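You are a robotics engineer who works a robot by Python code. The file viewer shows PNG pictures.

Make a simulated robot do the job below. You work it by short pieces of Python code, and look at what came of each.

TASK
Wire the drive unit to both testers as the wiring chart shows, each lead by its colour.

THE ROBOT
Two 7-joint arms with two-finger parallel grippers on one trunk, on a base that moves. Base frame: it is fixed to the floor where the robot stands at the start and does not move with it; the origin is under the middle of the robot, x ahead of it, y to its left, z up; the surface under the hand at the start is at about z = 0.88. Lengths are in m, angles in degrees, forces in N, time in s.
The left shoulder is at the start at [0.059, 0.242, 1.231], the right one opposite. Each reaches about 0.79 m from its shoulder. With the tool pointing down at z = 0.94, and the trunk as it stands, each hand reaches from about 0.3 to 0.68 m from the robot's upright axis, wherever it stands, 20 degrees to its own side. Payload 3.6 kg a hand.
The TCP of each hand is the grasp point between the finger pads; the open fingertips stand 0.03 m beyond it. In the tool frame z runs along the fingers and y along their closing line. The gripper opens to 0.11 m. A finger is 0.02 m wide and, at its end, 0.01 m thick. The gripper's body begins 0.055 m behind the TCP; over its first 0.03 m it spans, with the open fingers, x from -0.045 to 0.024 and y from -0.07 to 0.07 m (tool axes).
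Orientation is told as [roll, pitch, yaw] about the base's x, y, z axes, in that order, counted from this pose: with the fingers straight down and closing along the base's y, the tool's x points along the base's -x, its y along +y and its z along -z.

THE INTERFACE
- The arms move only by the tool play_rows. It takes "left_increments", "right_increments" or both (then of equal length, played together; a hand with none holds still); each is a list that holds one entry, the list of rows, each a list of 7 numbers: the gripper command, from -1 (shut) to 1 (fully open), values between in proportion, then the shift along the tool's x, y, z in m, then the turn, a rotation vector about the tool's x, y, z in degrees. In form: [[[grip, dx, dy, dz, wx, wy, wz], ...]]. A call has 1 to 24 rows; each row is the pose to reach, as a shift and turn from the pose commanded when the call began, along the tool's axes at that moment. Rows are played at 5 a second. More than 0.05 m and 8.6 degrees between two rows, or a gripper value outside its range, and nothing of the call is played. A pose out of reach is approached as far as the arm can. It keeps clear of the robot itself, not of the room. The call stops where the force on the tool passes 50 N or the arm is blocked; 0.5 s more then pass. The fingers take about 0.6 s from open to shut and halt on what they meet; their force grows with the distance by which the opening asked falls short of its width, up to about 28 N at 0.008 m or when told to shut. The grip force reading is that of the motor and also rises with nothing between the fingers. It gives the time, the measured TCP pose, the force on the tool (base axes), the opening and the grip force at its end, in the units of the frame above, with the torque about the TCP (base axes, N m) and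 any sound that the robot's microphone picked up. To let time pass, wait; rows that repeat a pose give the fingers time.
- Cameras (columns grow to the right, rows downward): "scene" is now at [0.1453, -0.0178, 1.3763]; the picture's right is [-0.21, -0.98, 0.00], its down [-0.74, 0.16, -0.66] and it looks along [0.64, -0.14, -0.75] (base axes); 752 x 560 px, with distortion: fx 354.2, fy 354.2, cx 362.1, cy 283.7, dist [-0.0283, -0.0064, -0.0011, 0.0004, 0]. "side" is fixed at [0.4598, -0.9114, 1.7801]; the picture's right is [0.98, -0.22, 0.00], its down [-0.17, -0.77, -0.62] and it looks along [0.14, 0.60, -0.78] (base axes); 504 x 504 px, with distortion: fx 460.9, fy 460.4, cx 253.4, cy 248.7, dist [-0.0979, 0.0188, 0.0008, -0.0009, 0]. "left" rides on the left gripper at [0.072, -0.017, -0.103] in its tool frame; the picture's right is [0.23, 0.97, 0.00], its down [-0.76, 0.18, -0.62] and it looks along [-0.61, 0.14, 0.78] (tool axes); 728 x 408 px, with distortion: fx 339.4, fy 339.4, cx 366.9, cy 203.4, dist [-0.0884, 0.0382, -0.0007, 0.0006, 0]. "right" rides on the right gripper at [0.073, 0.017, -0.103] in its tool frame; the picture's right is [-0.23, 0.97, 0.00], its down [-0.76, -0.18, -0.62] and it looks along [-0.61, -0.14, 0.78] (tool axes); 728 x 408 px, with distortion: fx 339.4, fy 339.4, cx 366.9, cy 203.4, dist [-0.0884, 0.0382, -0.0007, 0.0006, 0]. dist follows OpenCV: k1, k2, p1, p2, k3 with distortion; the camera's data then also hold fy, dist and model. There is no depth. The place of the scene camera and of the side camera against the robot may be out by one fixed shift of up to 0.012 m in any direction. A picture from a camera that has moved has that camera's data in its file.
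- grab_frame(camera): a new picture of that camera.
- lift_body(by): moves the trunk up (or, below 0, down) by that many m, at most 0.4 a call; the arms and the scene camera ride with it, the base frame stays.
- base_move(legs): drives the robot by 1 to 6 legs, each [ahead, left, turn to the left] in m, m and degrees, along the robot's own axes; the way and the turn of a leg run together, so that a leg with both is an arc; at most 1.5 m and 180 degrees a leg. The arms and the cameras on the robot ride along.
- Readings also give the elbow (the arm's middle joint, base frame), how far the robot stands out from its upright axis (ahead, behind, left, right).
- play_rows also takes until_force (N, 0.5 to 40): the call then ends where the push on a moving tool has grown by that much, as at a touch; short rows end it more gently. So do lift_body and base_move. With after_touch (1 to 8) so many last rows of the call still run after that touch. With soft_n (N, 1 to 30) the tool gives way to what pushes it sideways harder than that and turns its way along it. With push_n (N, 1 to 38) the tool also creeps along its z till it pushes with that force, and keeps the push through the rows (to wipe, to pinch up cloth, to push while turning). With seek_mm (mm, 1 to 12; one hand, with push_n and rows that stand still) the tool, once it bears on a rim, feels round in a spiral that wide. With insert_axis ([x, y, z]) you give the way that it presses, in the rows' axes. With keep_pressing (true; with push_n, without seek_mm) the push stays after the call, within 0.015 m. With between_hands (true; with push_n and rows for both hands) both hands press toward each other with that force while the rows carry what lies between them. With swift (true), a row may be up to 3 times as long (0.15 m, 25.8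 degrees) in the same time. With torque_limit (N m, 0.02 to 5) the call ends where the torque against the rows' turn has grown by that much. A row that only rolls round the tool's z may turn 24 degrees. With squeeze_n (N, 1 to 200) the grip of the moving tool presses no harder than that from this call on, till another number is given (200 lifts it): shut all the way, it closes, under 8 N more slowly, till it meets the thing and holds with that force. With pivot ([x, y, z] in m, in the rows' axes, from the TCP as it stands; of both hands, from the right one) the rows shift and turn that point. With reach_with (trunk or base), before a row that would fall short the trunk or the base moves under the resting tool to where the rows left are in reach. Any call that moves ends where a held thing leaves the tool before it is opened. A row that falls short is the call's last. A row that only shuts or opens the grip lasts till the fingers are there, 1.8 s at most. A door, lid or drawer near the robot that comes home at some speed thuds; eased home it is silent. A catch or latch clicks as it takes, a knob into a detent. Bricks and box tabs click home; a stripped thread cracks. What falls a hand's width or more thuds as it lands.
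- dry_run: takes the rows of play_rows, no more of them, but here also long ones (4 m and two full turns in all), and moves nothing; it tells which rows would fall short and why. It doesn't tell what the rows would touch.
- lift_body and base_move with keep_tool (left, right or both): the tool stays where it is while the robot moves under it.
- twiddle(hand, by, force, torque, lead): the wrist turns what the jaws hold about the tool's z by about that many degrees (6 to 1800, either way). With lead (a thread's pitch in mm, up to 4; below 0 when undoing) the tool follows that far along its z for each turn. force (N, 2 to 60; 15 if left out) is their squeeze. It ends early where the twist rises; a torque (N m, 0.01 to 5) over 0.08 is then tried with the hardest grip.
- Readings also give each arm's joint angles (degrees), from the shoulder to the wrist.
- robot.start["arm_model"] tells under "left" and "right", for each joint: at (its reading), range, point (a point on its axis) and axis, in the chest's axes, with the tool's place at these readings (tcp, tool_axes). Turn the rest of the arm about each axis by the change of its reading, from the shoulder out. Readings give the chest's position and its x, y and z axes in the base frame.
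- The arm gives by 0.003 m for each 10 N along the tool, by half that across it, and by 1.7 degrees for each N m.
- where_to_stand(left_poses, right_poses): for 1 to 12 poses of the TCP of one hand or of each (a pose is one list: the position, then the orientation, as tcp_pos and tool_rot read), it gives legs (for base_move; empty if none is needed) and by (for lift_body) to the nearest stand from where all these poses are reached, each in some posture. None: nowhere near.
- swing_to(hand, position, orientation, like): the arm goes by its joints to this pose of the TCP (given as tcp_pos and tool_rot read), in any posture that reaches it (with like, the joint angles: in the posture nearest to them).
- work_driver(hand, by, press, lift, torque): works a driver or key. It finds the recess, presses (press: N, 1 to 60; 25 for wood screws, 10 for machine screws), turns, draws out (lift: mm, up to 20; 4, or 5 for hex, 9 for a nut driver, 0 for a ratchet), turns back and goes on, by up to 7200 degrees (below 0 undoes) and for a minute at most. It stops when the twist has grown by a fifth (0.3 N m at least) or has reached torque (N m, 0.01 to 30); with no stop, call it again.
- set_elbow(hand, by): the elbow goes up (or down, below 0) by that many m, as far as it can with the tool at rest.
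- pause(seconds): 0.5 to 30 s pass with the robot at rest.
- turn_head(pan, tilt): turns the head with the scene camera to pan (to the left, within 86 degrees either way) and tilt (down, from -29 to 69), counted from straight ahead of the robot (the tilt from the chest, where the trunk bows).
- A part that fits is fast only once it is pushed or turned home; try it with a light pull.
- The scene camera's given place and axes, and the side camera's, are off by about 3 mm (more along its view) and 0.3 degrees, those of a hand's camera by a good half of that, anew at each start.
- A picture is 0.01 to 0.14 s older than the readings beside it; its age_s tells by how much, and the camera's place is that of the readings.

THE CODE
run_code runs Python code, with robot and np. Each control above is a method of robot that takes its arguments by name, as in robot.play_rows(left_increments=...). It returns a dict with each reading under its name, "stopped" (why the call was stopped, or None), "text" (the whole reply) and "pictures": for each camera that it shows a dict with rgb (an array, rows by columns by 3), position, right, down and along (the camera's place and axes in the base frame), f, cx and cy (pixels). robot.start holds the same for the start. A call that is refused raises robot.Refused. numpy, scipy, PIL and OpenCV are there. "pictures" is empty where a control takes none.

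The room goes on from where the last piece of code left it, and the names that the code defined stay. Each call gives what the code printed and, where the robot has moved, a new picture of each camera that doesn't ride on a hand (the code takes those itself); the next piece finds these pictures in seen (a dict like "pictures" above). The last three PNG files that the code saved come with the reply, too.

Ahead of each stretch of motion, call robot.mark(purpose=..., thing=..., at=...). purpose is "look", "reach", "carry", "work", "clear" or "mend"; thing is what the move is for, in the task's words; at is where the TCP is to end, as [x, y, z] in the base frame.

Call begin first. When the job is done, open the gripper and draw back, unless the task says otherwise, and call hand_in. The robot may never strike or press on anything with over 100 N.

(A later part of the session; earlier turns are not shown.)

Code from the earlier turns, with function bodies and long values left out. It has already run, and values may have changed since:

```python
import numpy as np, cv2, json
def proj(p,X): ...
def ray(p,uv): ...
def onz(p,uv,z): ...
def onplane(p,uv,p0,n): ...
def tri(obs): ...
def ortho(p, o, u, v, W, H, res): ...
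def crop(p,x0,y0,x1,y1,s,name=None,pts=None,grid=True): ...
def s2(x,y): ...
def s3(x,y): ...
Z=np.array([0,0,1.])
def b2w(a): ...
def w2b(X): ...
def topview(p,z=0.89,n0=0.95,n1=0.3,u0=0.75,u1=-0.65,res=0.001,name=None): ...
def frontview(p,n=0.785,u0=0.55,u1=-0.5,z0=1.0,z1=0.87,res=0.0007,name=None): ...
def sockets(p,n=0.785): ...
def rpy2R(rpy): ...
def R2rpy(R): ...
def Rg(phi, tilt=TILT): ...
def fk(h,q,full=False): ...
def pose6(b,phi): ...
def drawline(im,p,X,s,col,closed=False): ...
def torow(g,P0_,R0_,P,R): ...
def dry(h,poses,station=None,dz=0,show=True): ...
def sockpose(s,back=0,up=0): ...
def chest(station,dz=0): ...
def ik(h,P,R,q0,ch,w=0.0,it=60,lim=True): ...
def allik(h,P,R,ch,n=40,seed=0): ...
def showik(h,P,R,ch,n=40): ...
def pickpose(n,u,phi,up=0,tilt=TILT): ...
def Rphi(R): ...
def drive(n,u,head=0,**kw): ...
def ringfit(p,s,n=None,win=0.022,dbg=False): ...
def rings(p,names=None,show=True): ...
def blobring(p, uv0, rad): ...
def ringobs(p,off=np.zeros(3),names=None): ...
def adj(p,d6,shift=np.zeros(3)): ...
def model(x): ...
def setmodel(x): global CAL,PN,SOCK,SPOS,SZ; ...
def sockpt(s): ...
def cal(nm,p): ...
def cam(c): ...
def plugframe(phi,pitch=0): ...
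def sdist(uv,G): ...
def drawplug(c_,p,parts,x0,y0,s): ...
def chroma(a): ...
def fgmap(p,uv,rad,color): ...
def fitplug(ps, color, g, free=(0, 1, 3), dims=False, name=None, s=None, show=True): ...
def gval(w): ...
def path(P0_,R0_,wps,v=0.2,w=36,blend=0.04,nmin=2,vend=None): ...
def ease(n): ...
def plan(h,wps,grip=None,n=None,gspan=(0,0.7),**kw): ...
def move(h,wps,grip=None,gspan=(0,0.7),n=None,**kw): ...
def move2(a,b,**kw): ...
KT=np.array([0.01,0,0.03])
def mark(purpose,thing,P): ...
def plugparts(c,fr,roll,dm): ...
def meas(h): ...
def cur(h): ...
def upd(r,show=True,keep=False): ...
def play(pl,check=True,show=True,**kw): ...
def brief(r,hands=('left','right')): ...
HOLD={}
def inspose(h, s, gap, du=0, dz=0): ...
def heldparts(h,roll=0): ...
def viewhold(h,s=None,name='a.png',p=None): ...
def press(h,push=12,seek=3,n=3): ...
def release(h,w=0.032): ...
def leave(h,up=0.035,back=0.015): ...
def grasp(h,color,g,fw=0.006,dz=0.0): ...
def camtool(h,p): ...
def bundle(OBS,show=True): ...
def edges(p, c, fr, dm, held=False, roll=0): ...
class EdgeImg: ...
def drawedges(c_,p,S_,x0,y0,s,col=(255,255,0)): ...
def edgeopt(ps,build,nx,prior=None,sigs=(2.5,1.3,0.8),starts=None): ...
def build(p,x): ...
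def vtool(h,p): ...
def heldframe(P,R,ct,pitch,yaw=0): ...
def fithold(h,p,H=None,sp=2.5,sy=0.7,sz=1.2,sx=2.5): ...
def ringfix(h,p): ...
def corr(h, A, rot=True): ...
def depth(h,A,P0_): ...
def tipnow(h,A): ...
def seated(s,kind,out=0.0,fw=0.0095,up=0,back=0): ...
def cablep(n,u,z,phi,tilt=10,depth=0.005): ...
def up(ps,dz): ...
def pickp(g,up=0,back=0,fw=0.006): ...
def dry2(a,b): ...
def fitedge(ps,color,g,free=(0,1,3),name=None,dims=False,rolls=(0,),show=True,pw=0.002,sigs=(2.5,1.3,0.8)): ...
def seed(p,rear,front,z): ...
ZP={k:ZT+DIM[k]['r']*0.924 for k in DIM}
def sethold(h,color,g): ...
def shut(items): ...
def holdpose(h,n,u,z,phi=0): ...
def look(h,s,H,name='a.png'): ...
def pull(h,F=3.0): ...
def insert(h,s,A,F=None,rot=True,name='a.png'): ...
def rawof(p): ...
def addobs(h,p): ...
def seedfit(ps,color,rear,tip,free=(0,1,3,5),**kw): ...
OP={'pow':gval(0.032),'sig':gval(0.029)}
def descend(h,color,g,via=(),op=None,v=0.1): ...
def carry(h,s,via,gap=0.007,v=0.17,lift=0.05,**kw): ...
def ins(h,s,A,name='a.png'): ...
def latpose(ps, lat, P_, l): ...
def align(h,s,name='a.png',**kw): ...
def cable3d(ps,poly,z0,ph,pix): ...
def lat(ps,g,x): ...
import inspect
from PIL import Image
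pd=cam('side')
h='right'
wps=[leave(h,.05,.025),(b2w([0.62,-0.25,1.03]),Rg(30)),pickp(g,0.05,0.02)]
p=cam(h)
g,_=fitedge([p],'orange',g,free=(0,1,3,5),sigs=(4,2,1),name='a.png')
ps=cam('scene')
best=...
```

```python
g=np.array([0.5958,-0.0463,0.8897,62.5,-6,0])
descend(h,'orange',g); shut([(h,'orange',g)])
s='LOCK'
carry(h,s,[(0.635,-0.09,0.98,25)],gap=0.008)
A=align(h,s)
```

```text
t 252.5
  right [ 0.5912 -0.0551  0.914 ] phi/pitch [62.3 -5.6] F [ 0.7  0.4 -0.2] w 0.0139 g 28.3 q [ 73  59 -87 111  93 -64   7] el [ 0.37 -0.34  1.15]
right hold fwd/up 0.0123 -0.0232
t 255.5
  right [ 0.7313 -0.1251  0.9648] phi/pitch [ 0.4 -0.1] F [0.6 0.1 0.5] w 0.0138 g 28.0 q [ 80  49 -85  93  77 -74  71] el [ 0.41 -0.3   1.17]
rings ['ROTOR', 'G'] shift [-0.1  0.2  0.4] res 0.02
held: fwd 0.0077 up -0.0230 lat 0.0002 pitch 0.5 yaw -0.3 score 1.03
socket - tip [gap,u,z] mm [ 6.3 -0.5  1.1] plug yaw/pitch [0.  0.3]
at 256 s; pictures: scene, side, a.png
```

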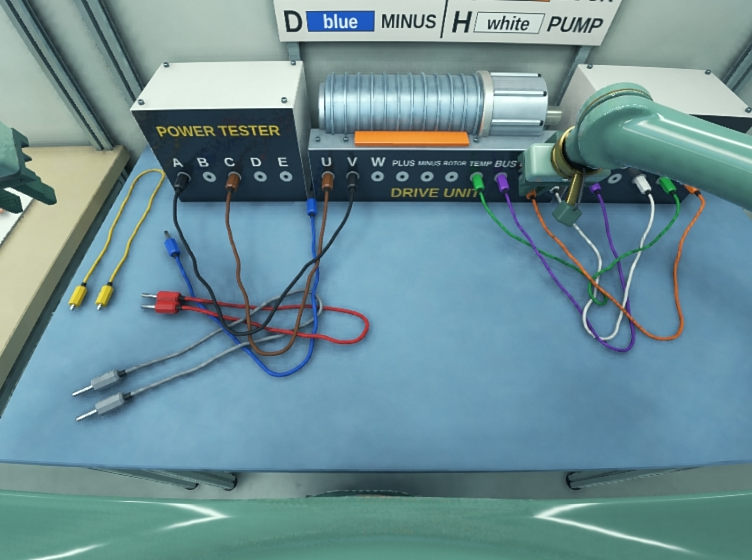

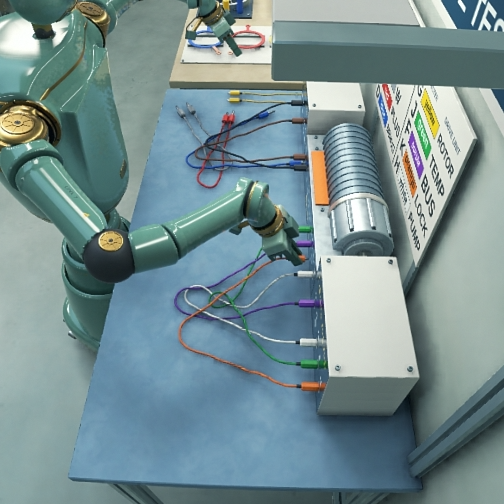

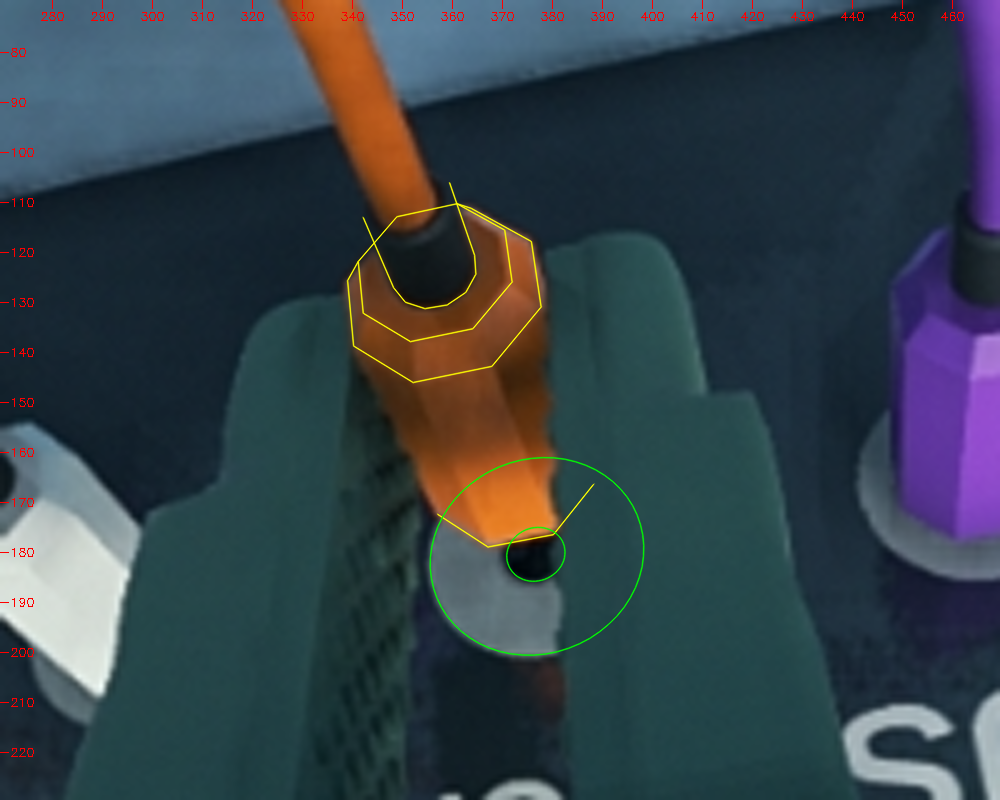

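```python
ok=ins(h,s,A); print(ok)
ps=cam('scene'); crop(ps,60,180,400,440,4,'b.png');
pl=cam('left'); crop(pl,0,0,728,408,2,'c.png');
```

```text
t 258.6
  right [ 0.748  -0.1253  0.9657] phi/pitch [ 0.4 -1. ] F [-8.1 -1.8  1.7] w 0.0138 g 27.9 q [ 81  47 -84  87  79 -74  67] el [ 0.42 -0.29  1.17]
  > heard: snap
  > stopped in row 12 (right hand): the force on the tool changed by as much as was asked; the commanded pose now lies on the row's line, as far along as the tool got
depth 10.0 mm
pull: moved 0.5 mm F [ 3.4 -1.2 -2.3] []
rings ['G'] shift [0.5 0.4 0. ] res 0.01
OK
True
at 259 s; pictures: scene, side, a.png, b.png, c.png
```

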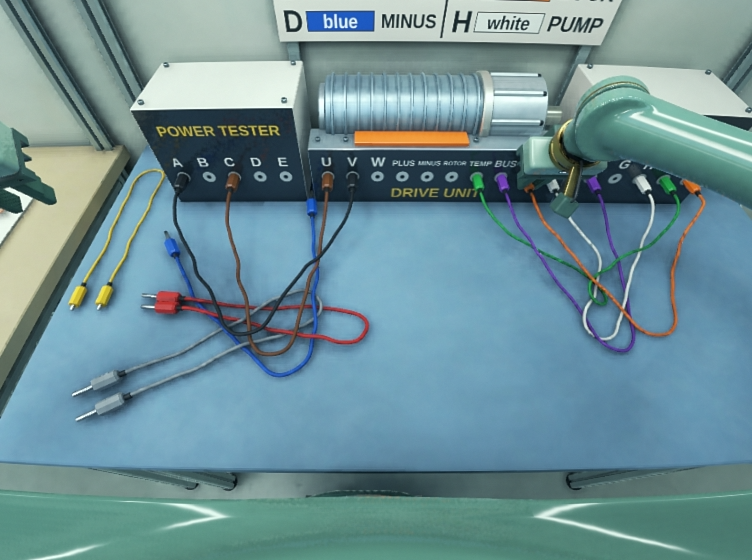

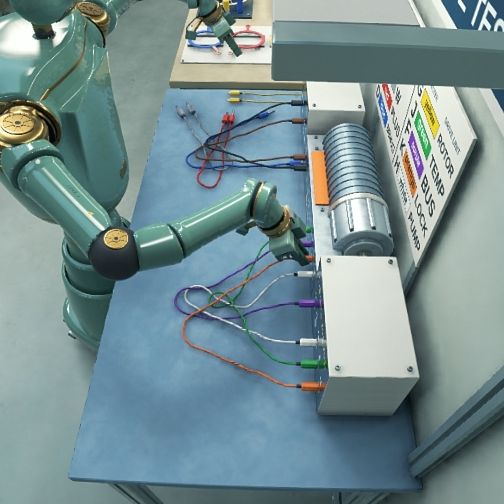

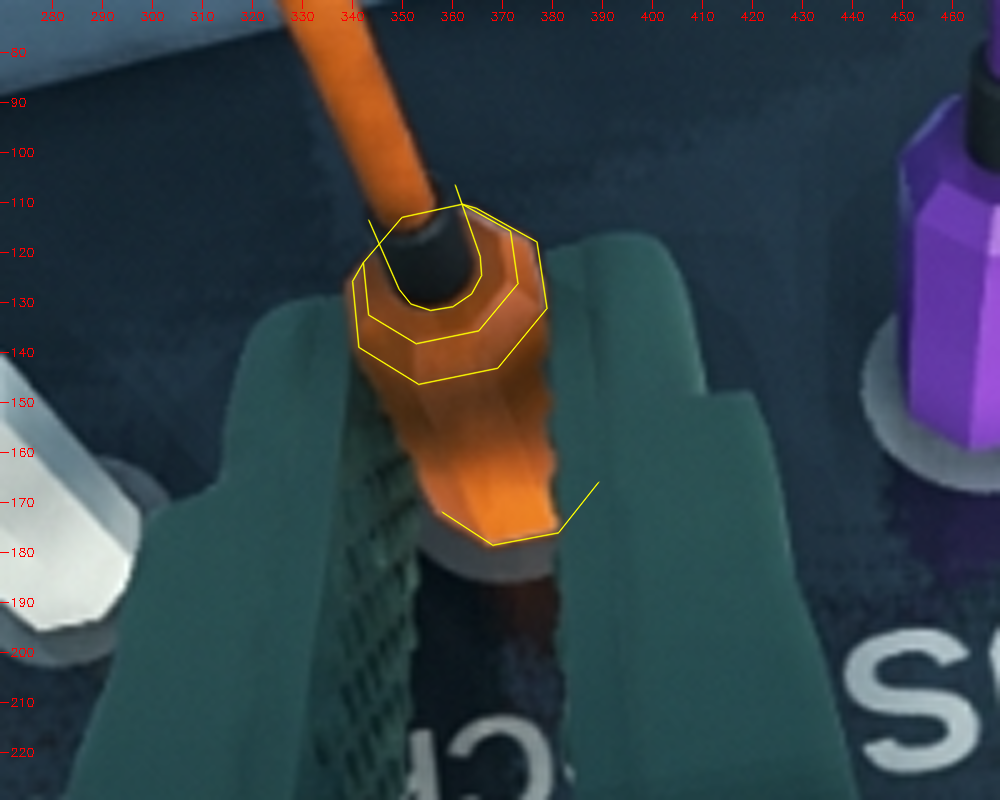

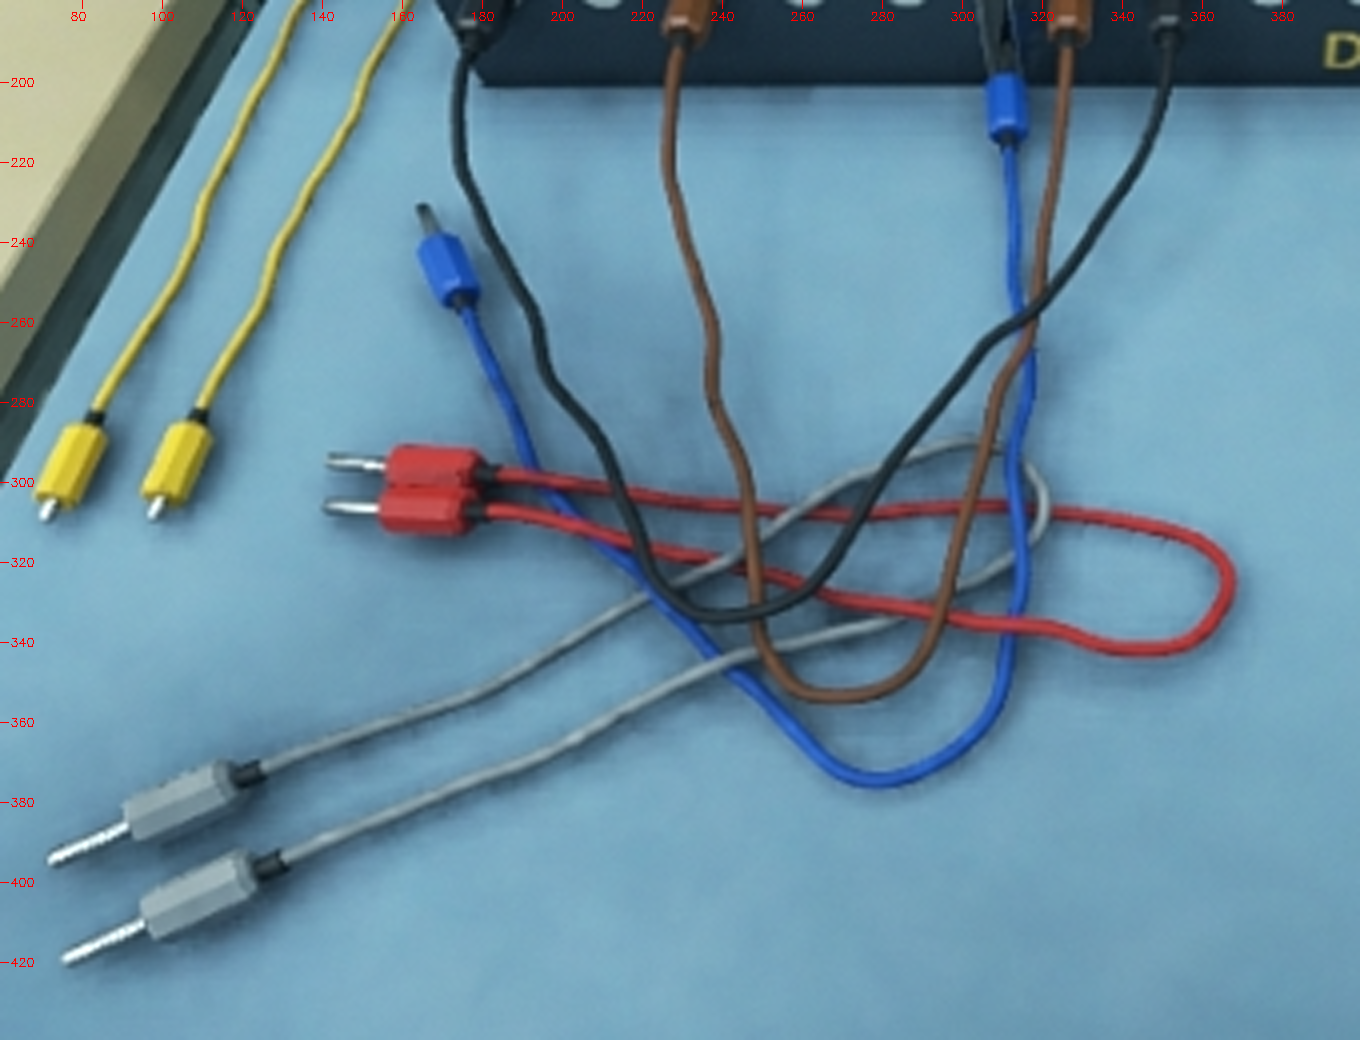

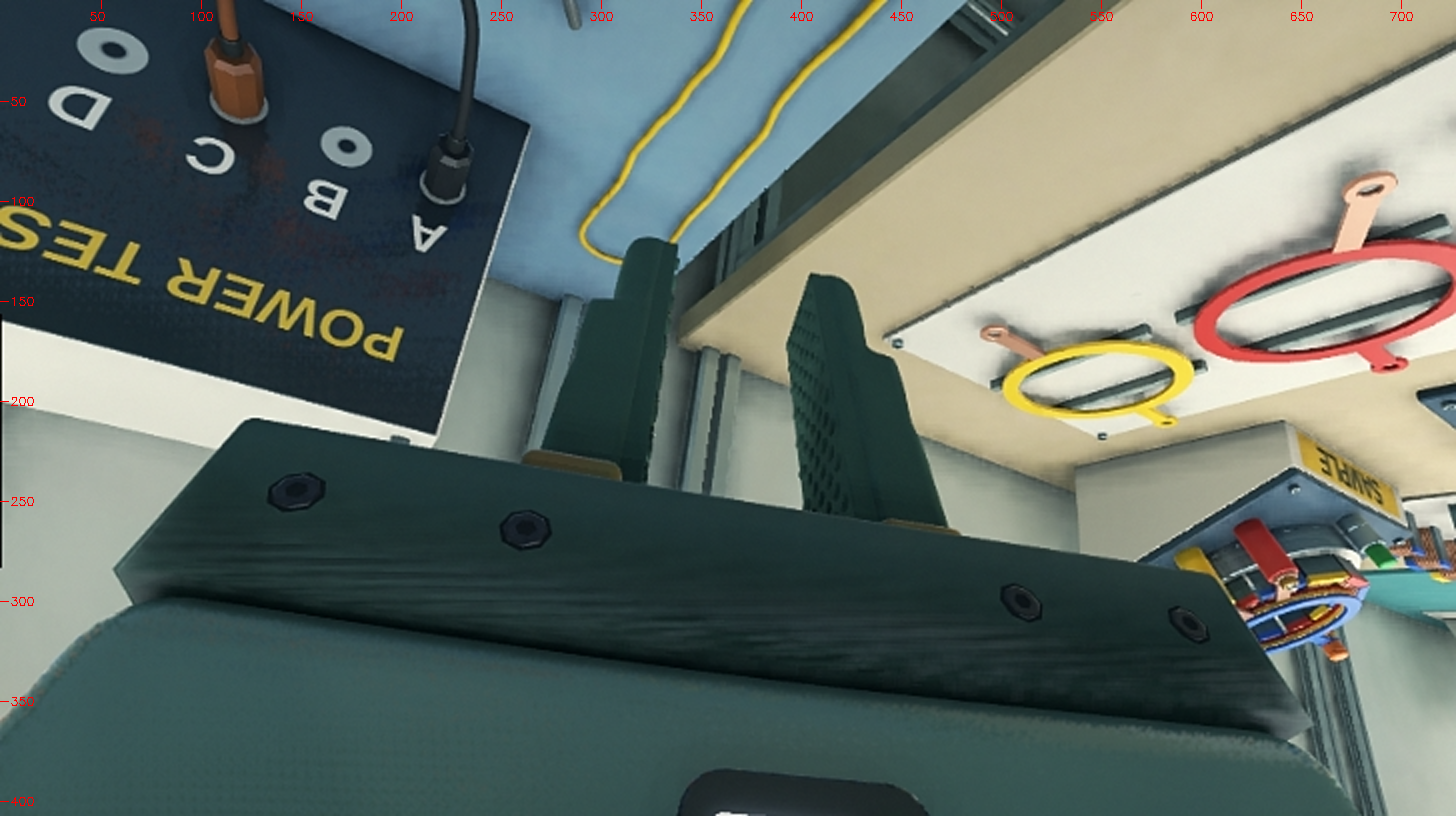

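```python
ps=cam('scene'); pd=cam('side')
gb2=np.array([0.765,0.26,ZP['pow'],3,0,0])
gb2,_=fitplug([ps],'blue',gb2,name='a.png')
gb2,_=fitedge([ps],'blue',gb2,free=(0,1,3),name='b.png')
crop(pd,170,95,320,195,8,'c.png')
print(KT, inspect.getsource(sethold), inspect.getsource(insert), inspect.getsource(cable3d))
for px in [(311,220),(313,235),(313,250),(316,270)]: print(px,np.round(w2b(onz(ps,px,0.884)),4))
```

```text
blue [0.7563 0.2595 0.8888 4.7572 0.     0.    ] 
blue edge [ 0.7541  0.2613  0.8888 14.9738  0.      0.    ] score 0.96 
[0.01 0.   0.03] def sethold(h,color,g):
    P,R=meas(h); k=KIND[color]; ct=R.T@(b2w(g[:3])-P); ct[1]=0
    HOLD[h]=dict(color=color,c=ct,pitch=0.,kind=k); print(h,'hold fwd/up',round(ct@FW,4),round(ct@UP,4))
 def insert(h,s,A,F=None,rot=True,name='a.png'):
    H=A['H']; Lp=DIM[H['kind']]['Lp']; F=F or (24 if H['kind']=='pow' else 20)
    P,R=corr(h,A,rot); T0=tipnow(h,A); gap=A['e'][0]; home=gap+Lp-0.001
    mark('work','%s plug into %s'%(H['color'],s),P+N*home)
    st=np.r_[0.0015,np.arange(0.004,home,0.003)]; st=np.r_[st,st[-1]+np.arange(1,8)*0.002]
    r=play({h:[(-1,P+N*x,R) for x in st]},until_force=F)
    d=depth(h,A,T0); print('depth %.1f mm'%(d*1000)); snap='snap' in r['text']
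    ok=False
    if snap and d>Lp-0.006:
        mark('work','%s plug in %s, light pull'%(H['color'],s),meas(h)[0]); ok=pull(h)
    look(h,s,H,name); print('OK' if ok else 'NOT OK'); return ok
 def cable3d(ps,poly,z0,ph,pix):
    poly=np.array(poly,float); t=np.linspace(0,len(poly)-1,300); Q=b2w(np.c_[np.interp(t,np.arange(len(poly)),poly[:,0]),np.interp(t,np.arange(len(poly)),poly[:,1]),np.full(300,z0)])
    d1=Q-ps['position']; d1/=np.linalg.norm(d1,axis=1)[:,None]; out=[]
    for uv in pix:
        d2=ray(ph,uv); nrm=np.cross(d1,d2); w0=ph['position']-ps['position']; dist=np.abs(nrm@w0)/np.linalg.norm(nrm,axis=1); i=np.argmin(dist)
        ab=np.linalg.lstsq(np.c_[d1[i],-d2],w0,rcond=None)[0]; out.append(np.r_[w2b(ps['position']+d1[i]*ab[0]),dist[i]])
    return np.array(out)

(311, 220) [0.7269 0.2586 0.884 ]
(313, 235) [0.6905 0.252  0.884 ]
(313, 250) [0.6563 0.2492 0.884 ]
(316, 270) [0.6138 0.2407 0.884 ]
at 259 s; pictures: a.png, b.png, c.png
```

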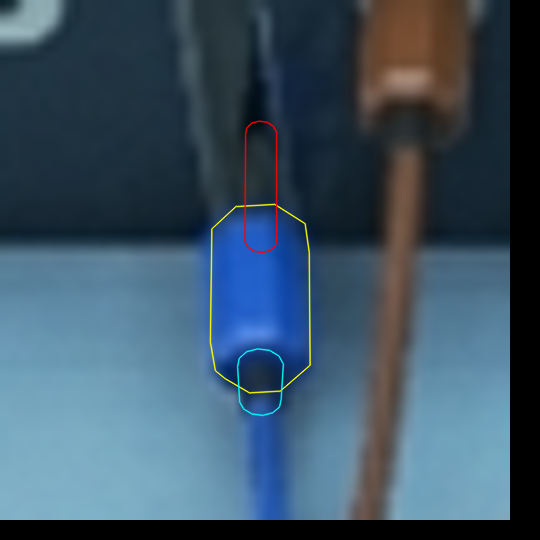

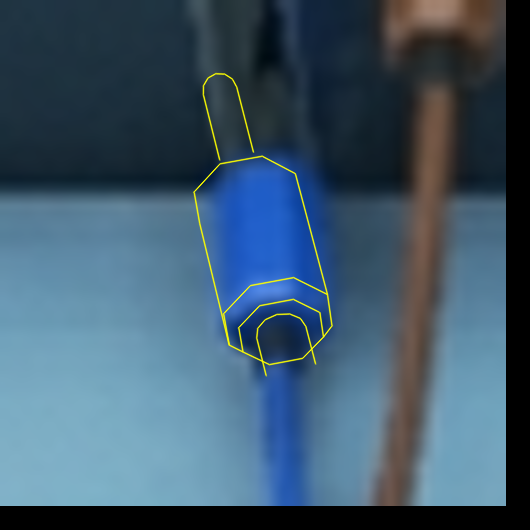

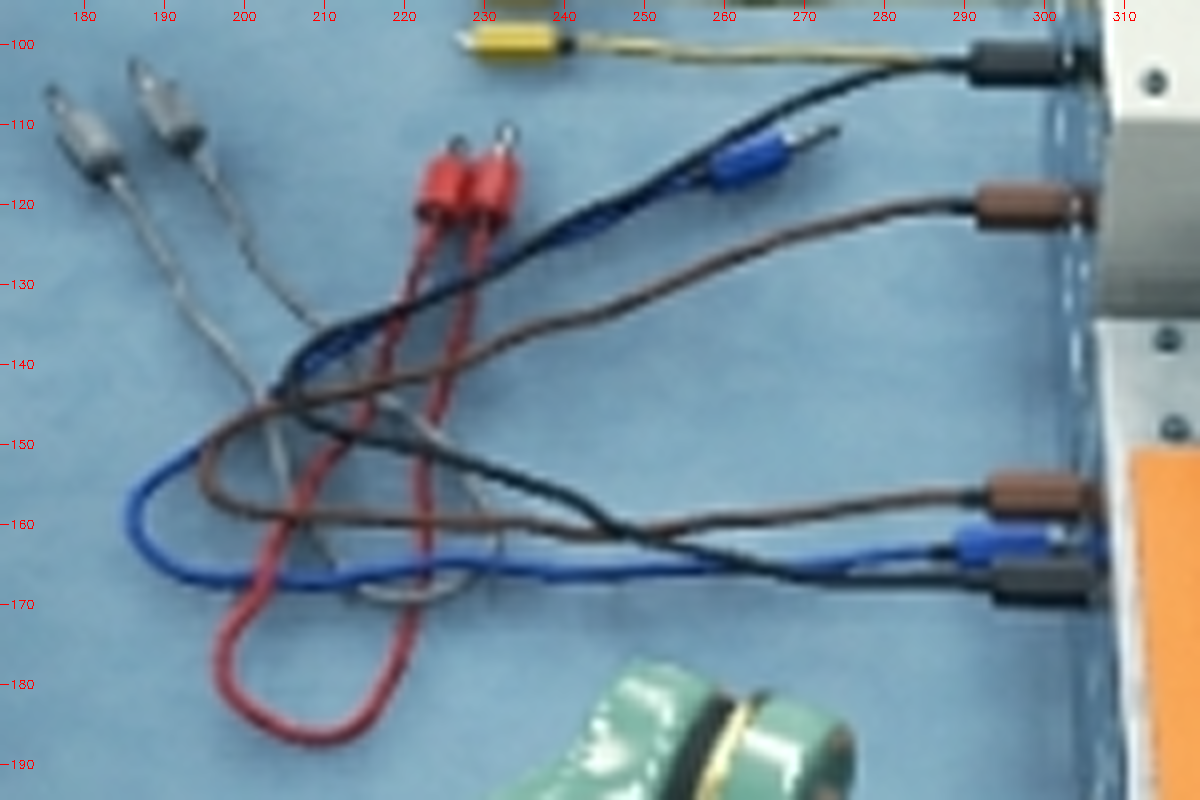

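```python
gb2=np.array([0.759,0.26,ZP['pow'],3,0,0])
pre=lat(pickp(gb2,0.072,0.05,fw=0.009),gb2,0.008)
rw=(b2w([0.53,-0.06,1.10]),Rg(50))
a=dict(wps=[(b2w([0.62,0.35,1.05]),Rg(8)),pre],v=0.22,w=40,grip=gval(0.027))
b=dict(wps=[leave('right',.05,.025),rw],v=0.2,w=40)
mark('clear','orange lead',rw[0]); release('right',0.028); HOLD.pop('right',None)
mark('reach','blue lead',pickp(gb2,fw=0.009)[0])
r=move2(a,b)
p=cam('left'); ps=cam('scene')
g1,_=fitedge([p],'blue',gb2,free=(0,1,3,5),sigs=(4,2,1),name='a.png'); crop(p,0,0,728,408,2,'b.png');
```

```text
t 262.7
  left [0.6929 0.265  0.9844] phi/pitch [ 3.3 -0.1] F [-0.  -0.2  0.2] w 0.0278 g 0.1 q [  71   26  -71   98   75 -109  102] el [0.46 0.51 1.11]
  right [ 0.5312 -0.0603  1.0966] phi/pitch [49.8  0.4] F [-0.1 -1.2 -1.3] w 0.0282 g 0.2 q [ 89  73 -74 136 110 -81  37] el [ 0.31 -0.37  1.22]
blue edge [0.7528 0.2605 0.8888 6.2847 0.     5.0909] score 1.01
at 263 s; pictures: scene, side, a.png, b.png
```

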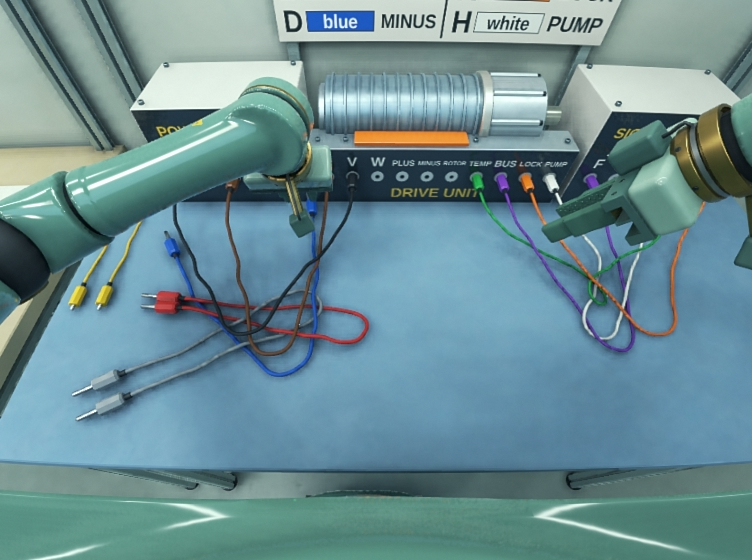

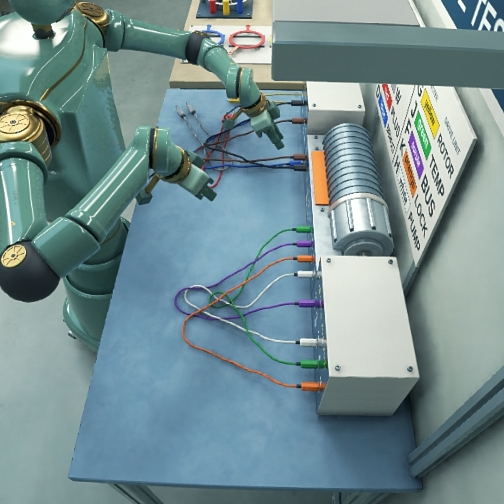

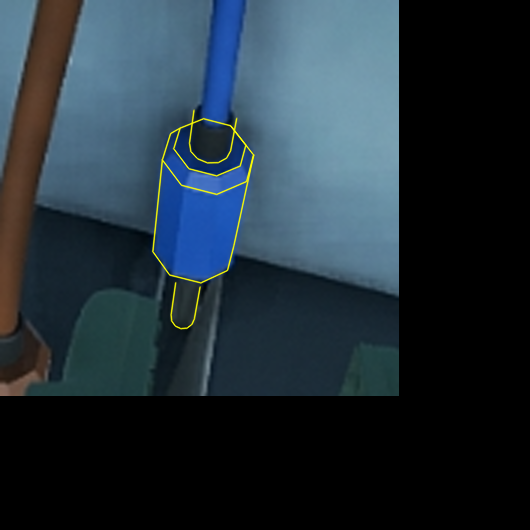

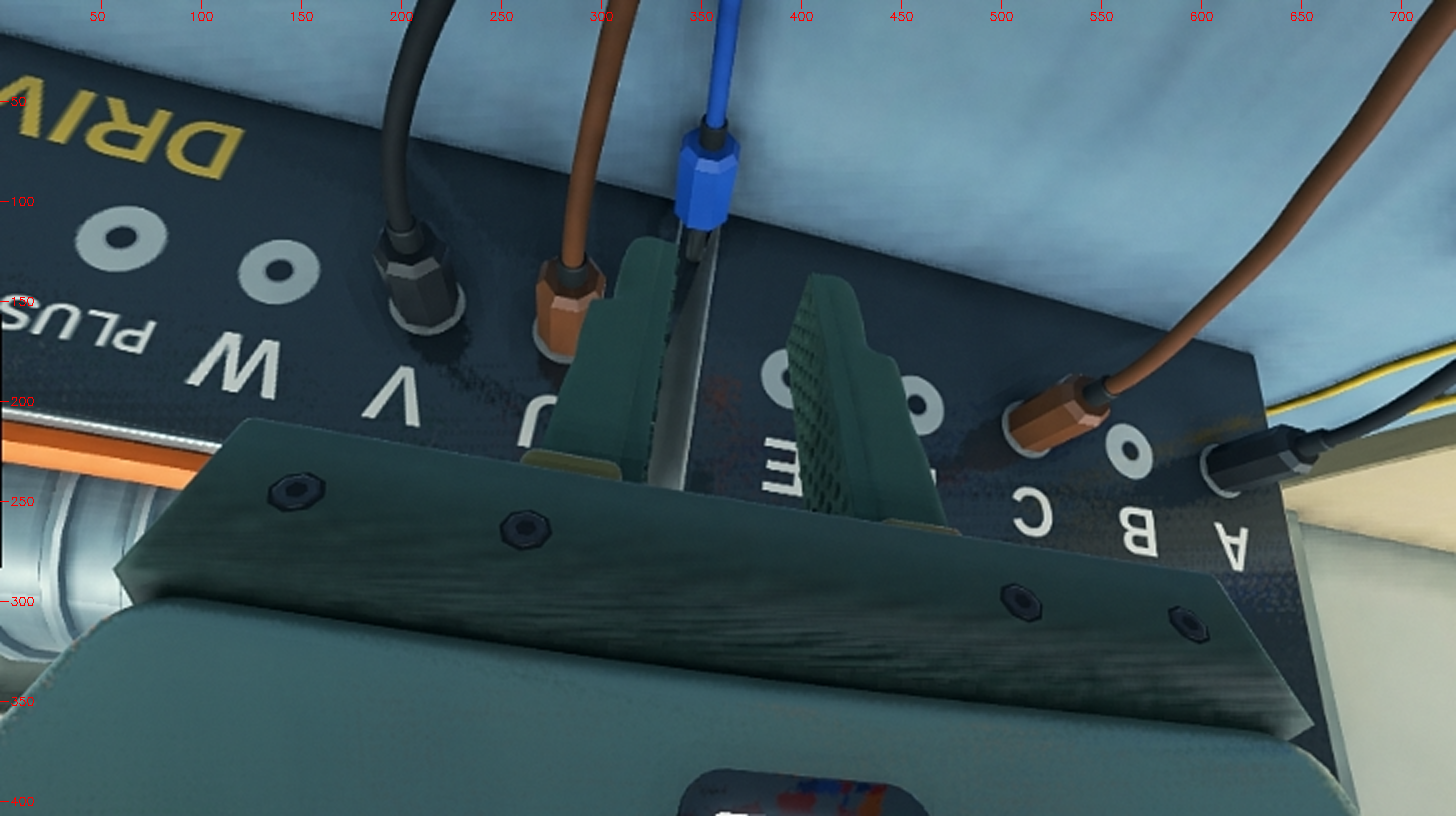

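```python
h='left'
g=np.array([0.7528,0.2605,ZP['pow'],3.5,0,0])
r=move(h,[lat(pickp(g,0.022,0.013),g,0.003)],v=0.1,show=False)
r=move(h,[lat(pickp(g),g,0.0015)],n=4,until_force=4)
p=cam(h); crop(p,200,0,540,260,4,'a.png');
```

```text
t 265.8
  left [0.741  0.2612 0.9115] phi/pitch [ 3.3 -0.1] F [ 0.3 -0.8  0.8] w 0.0278 g 0.1 q [ 66  19 -72  80  62 -91  88] el [0.46 0.48 1.08]
at 266 s; pictures: scene, side, a.png
```

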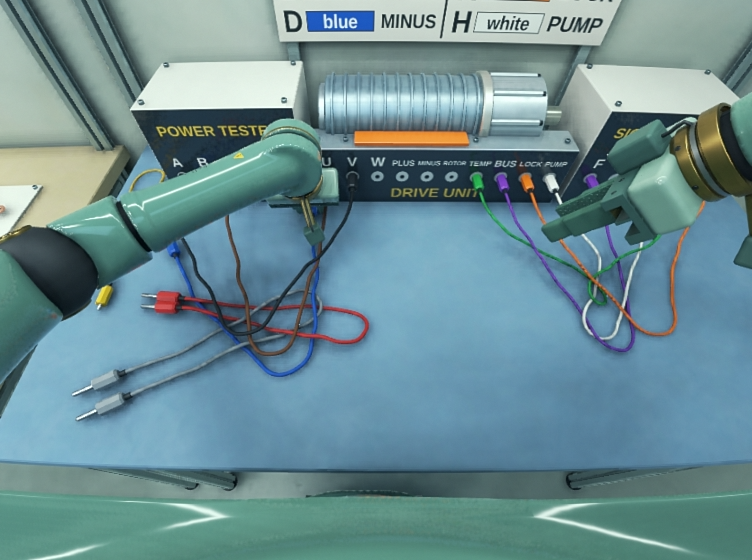

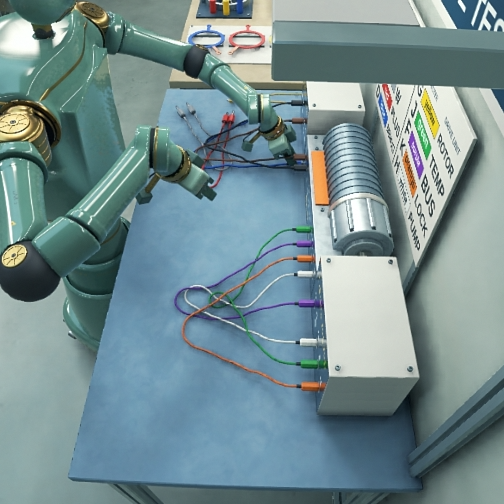

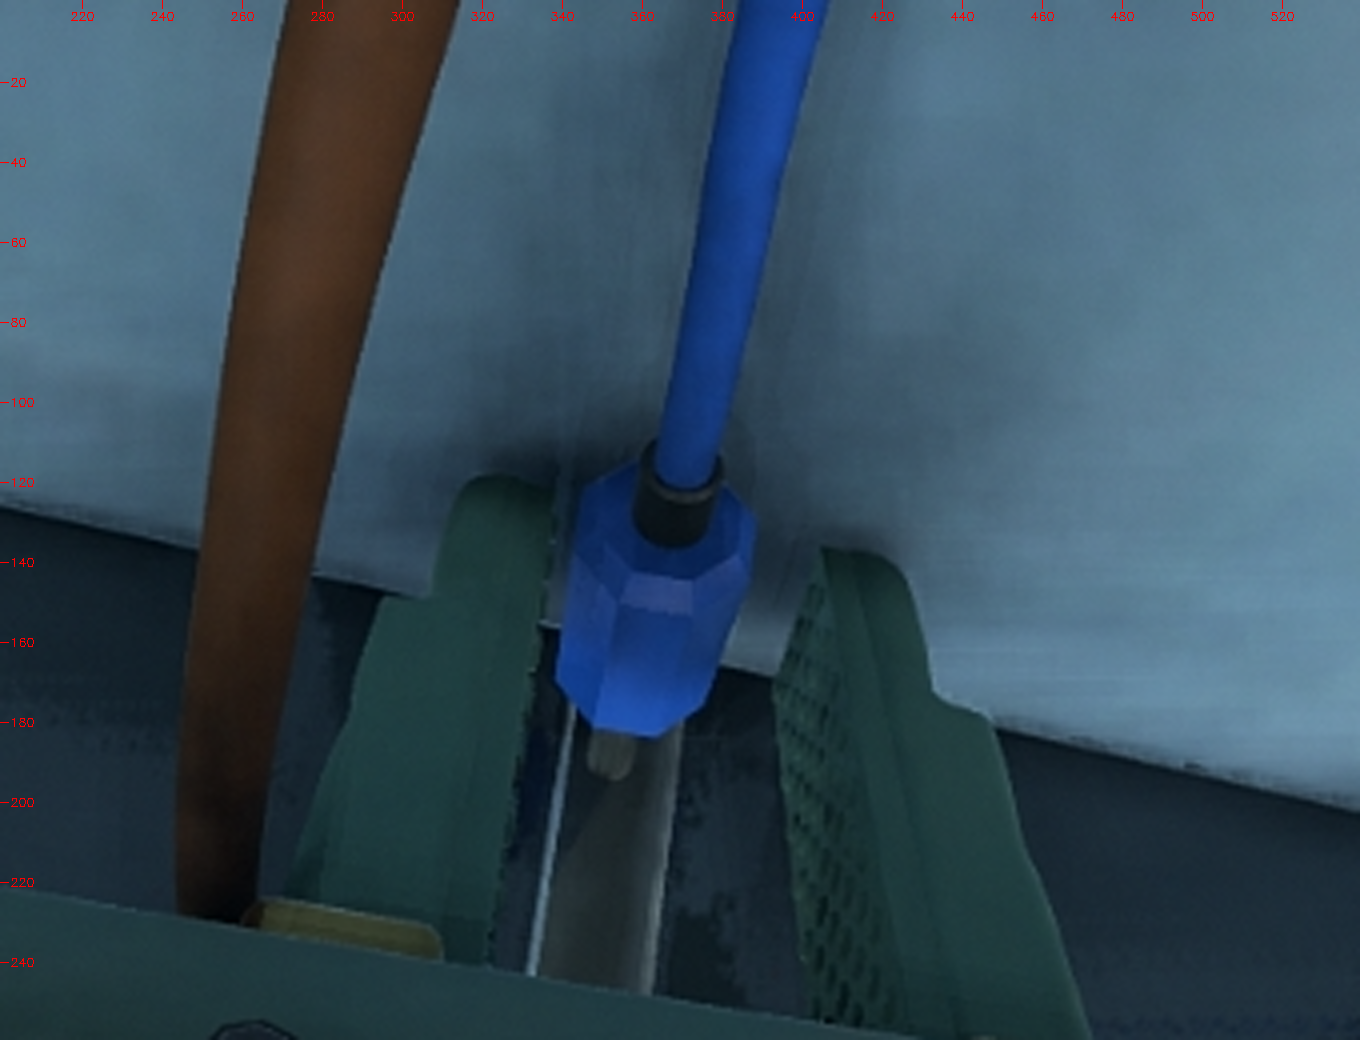

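```python
g,_=fitedge([p],'blue',g,free=(0,1,3,5),sigs=(4,2,1))
shut([(h,'blue',g)])
s='D'; P,R=cur(h); tg=inspose(h,s,0.008); mark('carry','blue lead to D',tg[0])
d=plugframe(g[3])[0]
r=move(h,[(P-d*0.048+Z*0.028,R),holdpose(h,0.695,0.30,0.94,0),inspose(h,s,0.028,dz=0.006),tg],v=0.13,blend=0.012)
A=align(h,s)
```

```text
blue edge [ 0.7517  0.26    0.8888  6.7382  0.     -1.3161] score 0.92 
t 267.0
  left [0.7409 0.2612 0.9117] phi/pitch [ 3.8 -0.1] F [0.6 0.6 1.6] w 0.0172 g 28.5 q [ 66  19 -72  80  62 -91  89] el [0.46 0.48 1.08]
left hold fwd/up 0.0107 -0.0229
t 269.3
  left [0.7096 0.347  0.9658] phi/pitch [0.2 0.1] F [-0.   0.1 -1.2] w 0.017 g 28.3 q [ 66  37 -66  99  71 -96  85] el [0.42 0.57 1.1 ]
rings ['B', 'E'] shift [ 0.3 -0.7  0.5] res 0.06
held: fwd 0.0133 up -0.0234 lat 0.0000 pitch -0.2 yaw 0.6 score 0.93
socket - tip [gap,u,z] mm [ 9.   0.1 -1. ] plug yaw/pitch [ 0.7 -0.1]
at 269 s; pictures: scene, side, a.png
```

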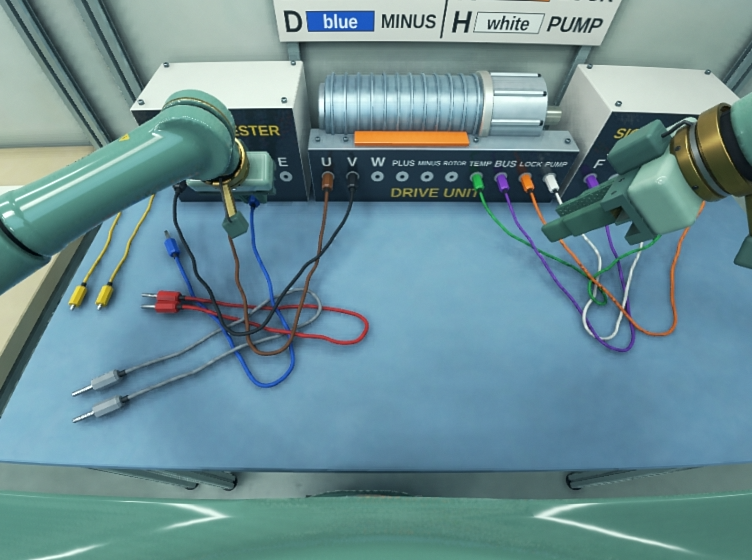

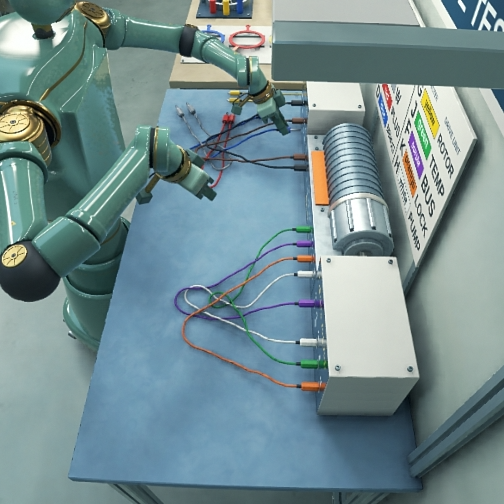

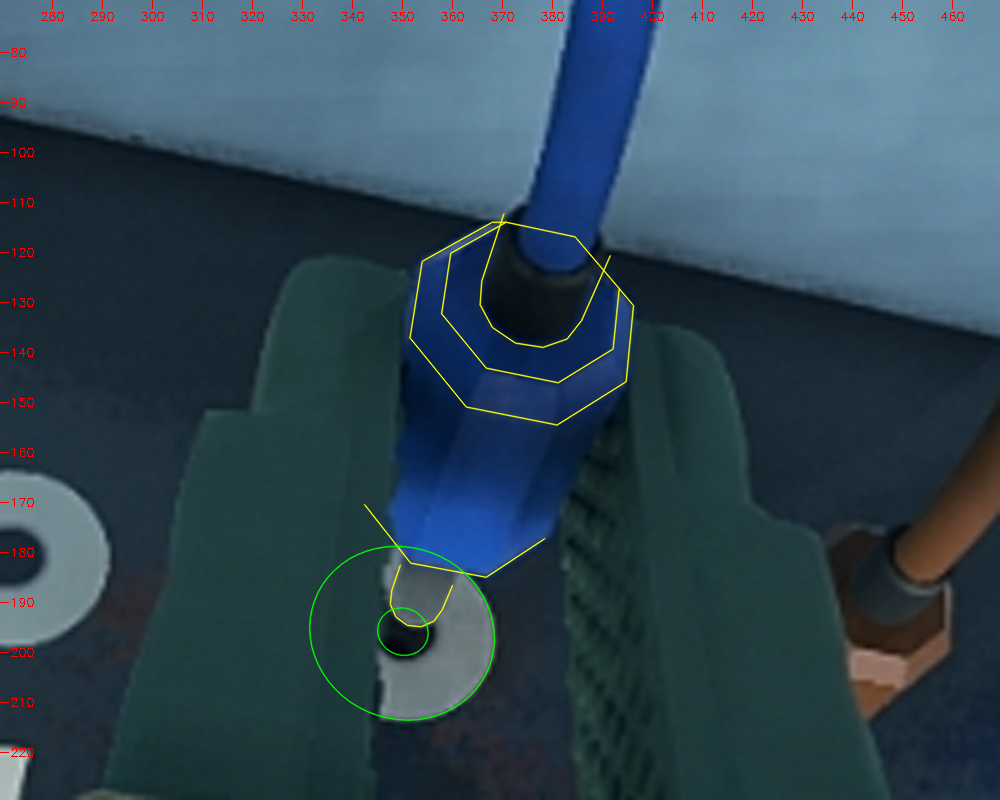

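```python
ok=ins(h,s,A); print(ok)
ps=cam('scene'); crop(ps,60,180,400,440,4,'b.png');
```

```text
t 273.8
  left [0.7479 0.3477 0.9645] phi/pitch [ 0.2 -0.8] F [-10.4   1.8   3.3] w 0.017 g 28.0 q [ 69  32 -66  87  72 -92  77] el [0.45 0.54 1.11]
  > heard: snap
  > stopped in row 20 (left hand): the force on the tool changed by as much as was asked; the commanded pose now lies on the row's line, as far along as the tool got
depth 29.0 mm
pull: moved -0.4 mm F [6.5 1.9 0.8] []
rings ['B', 'E'] shift [-1.1 -0.2  1.2] res 0.03
OK
True
at 275 s; pictures: scene, side, a.png, b.png
```

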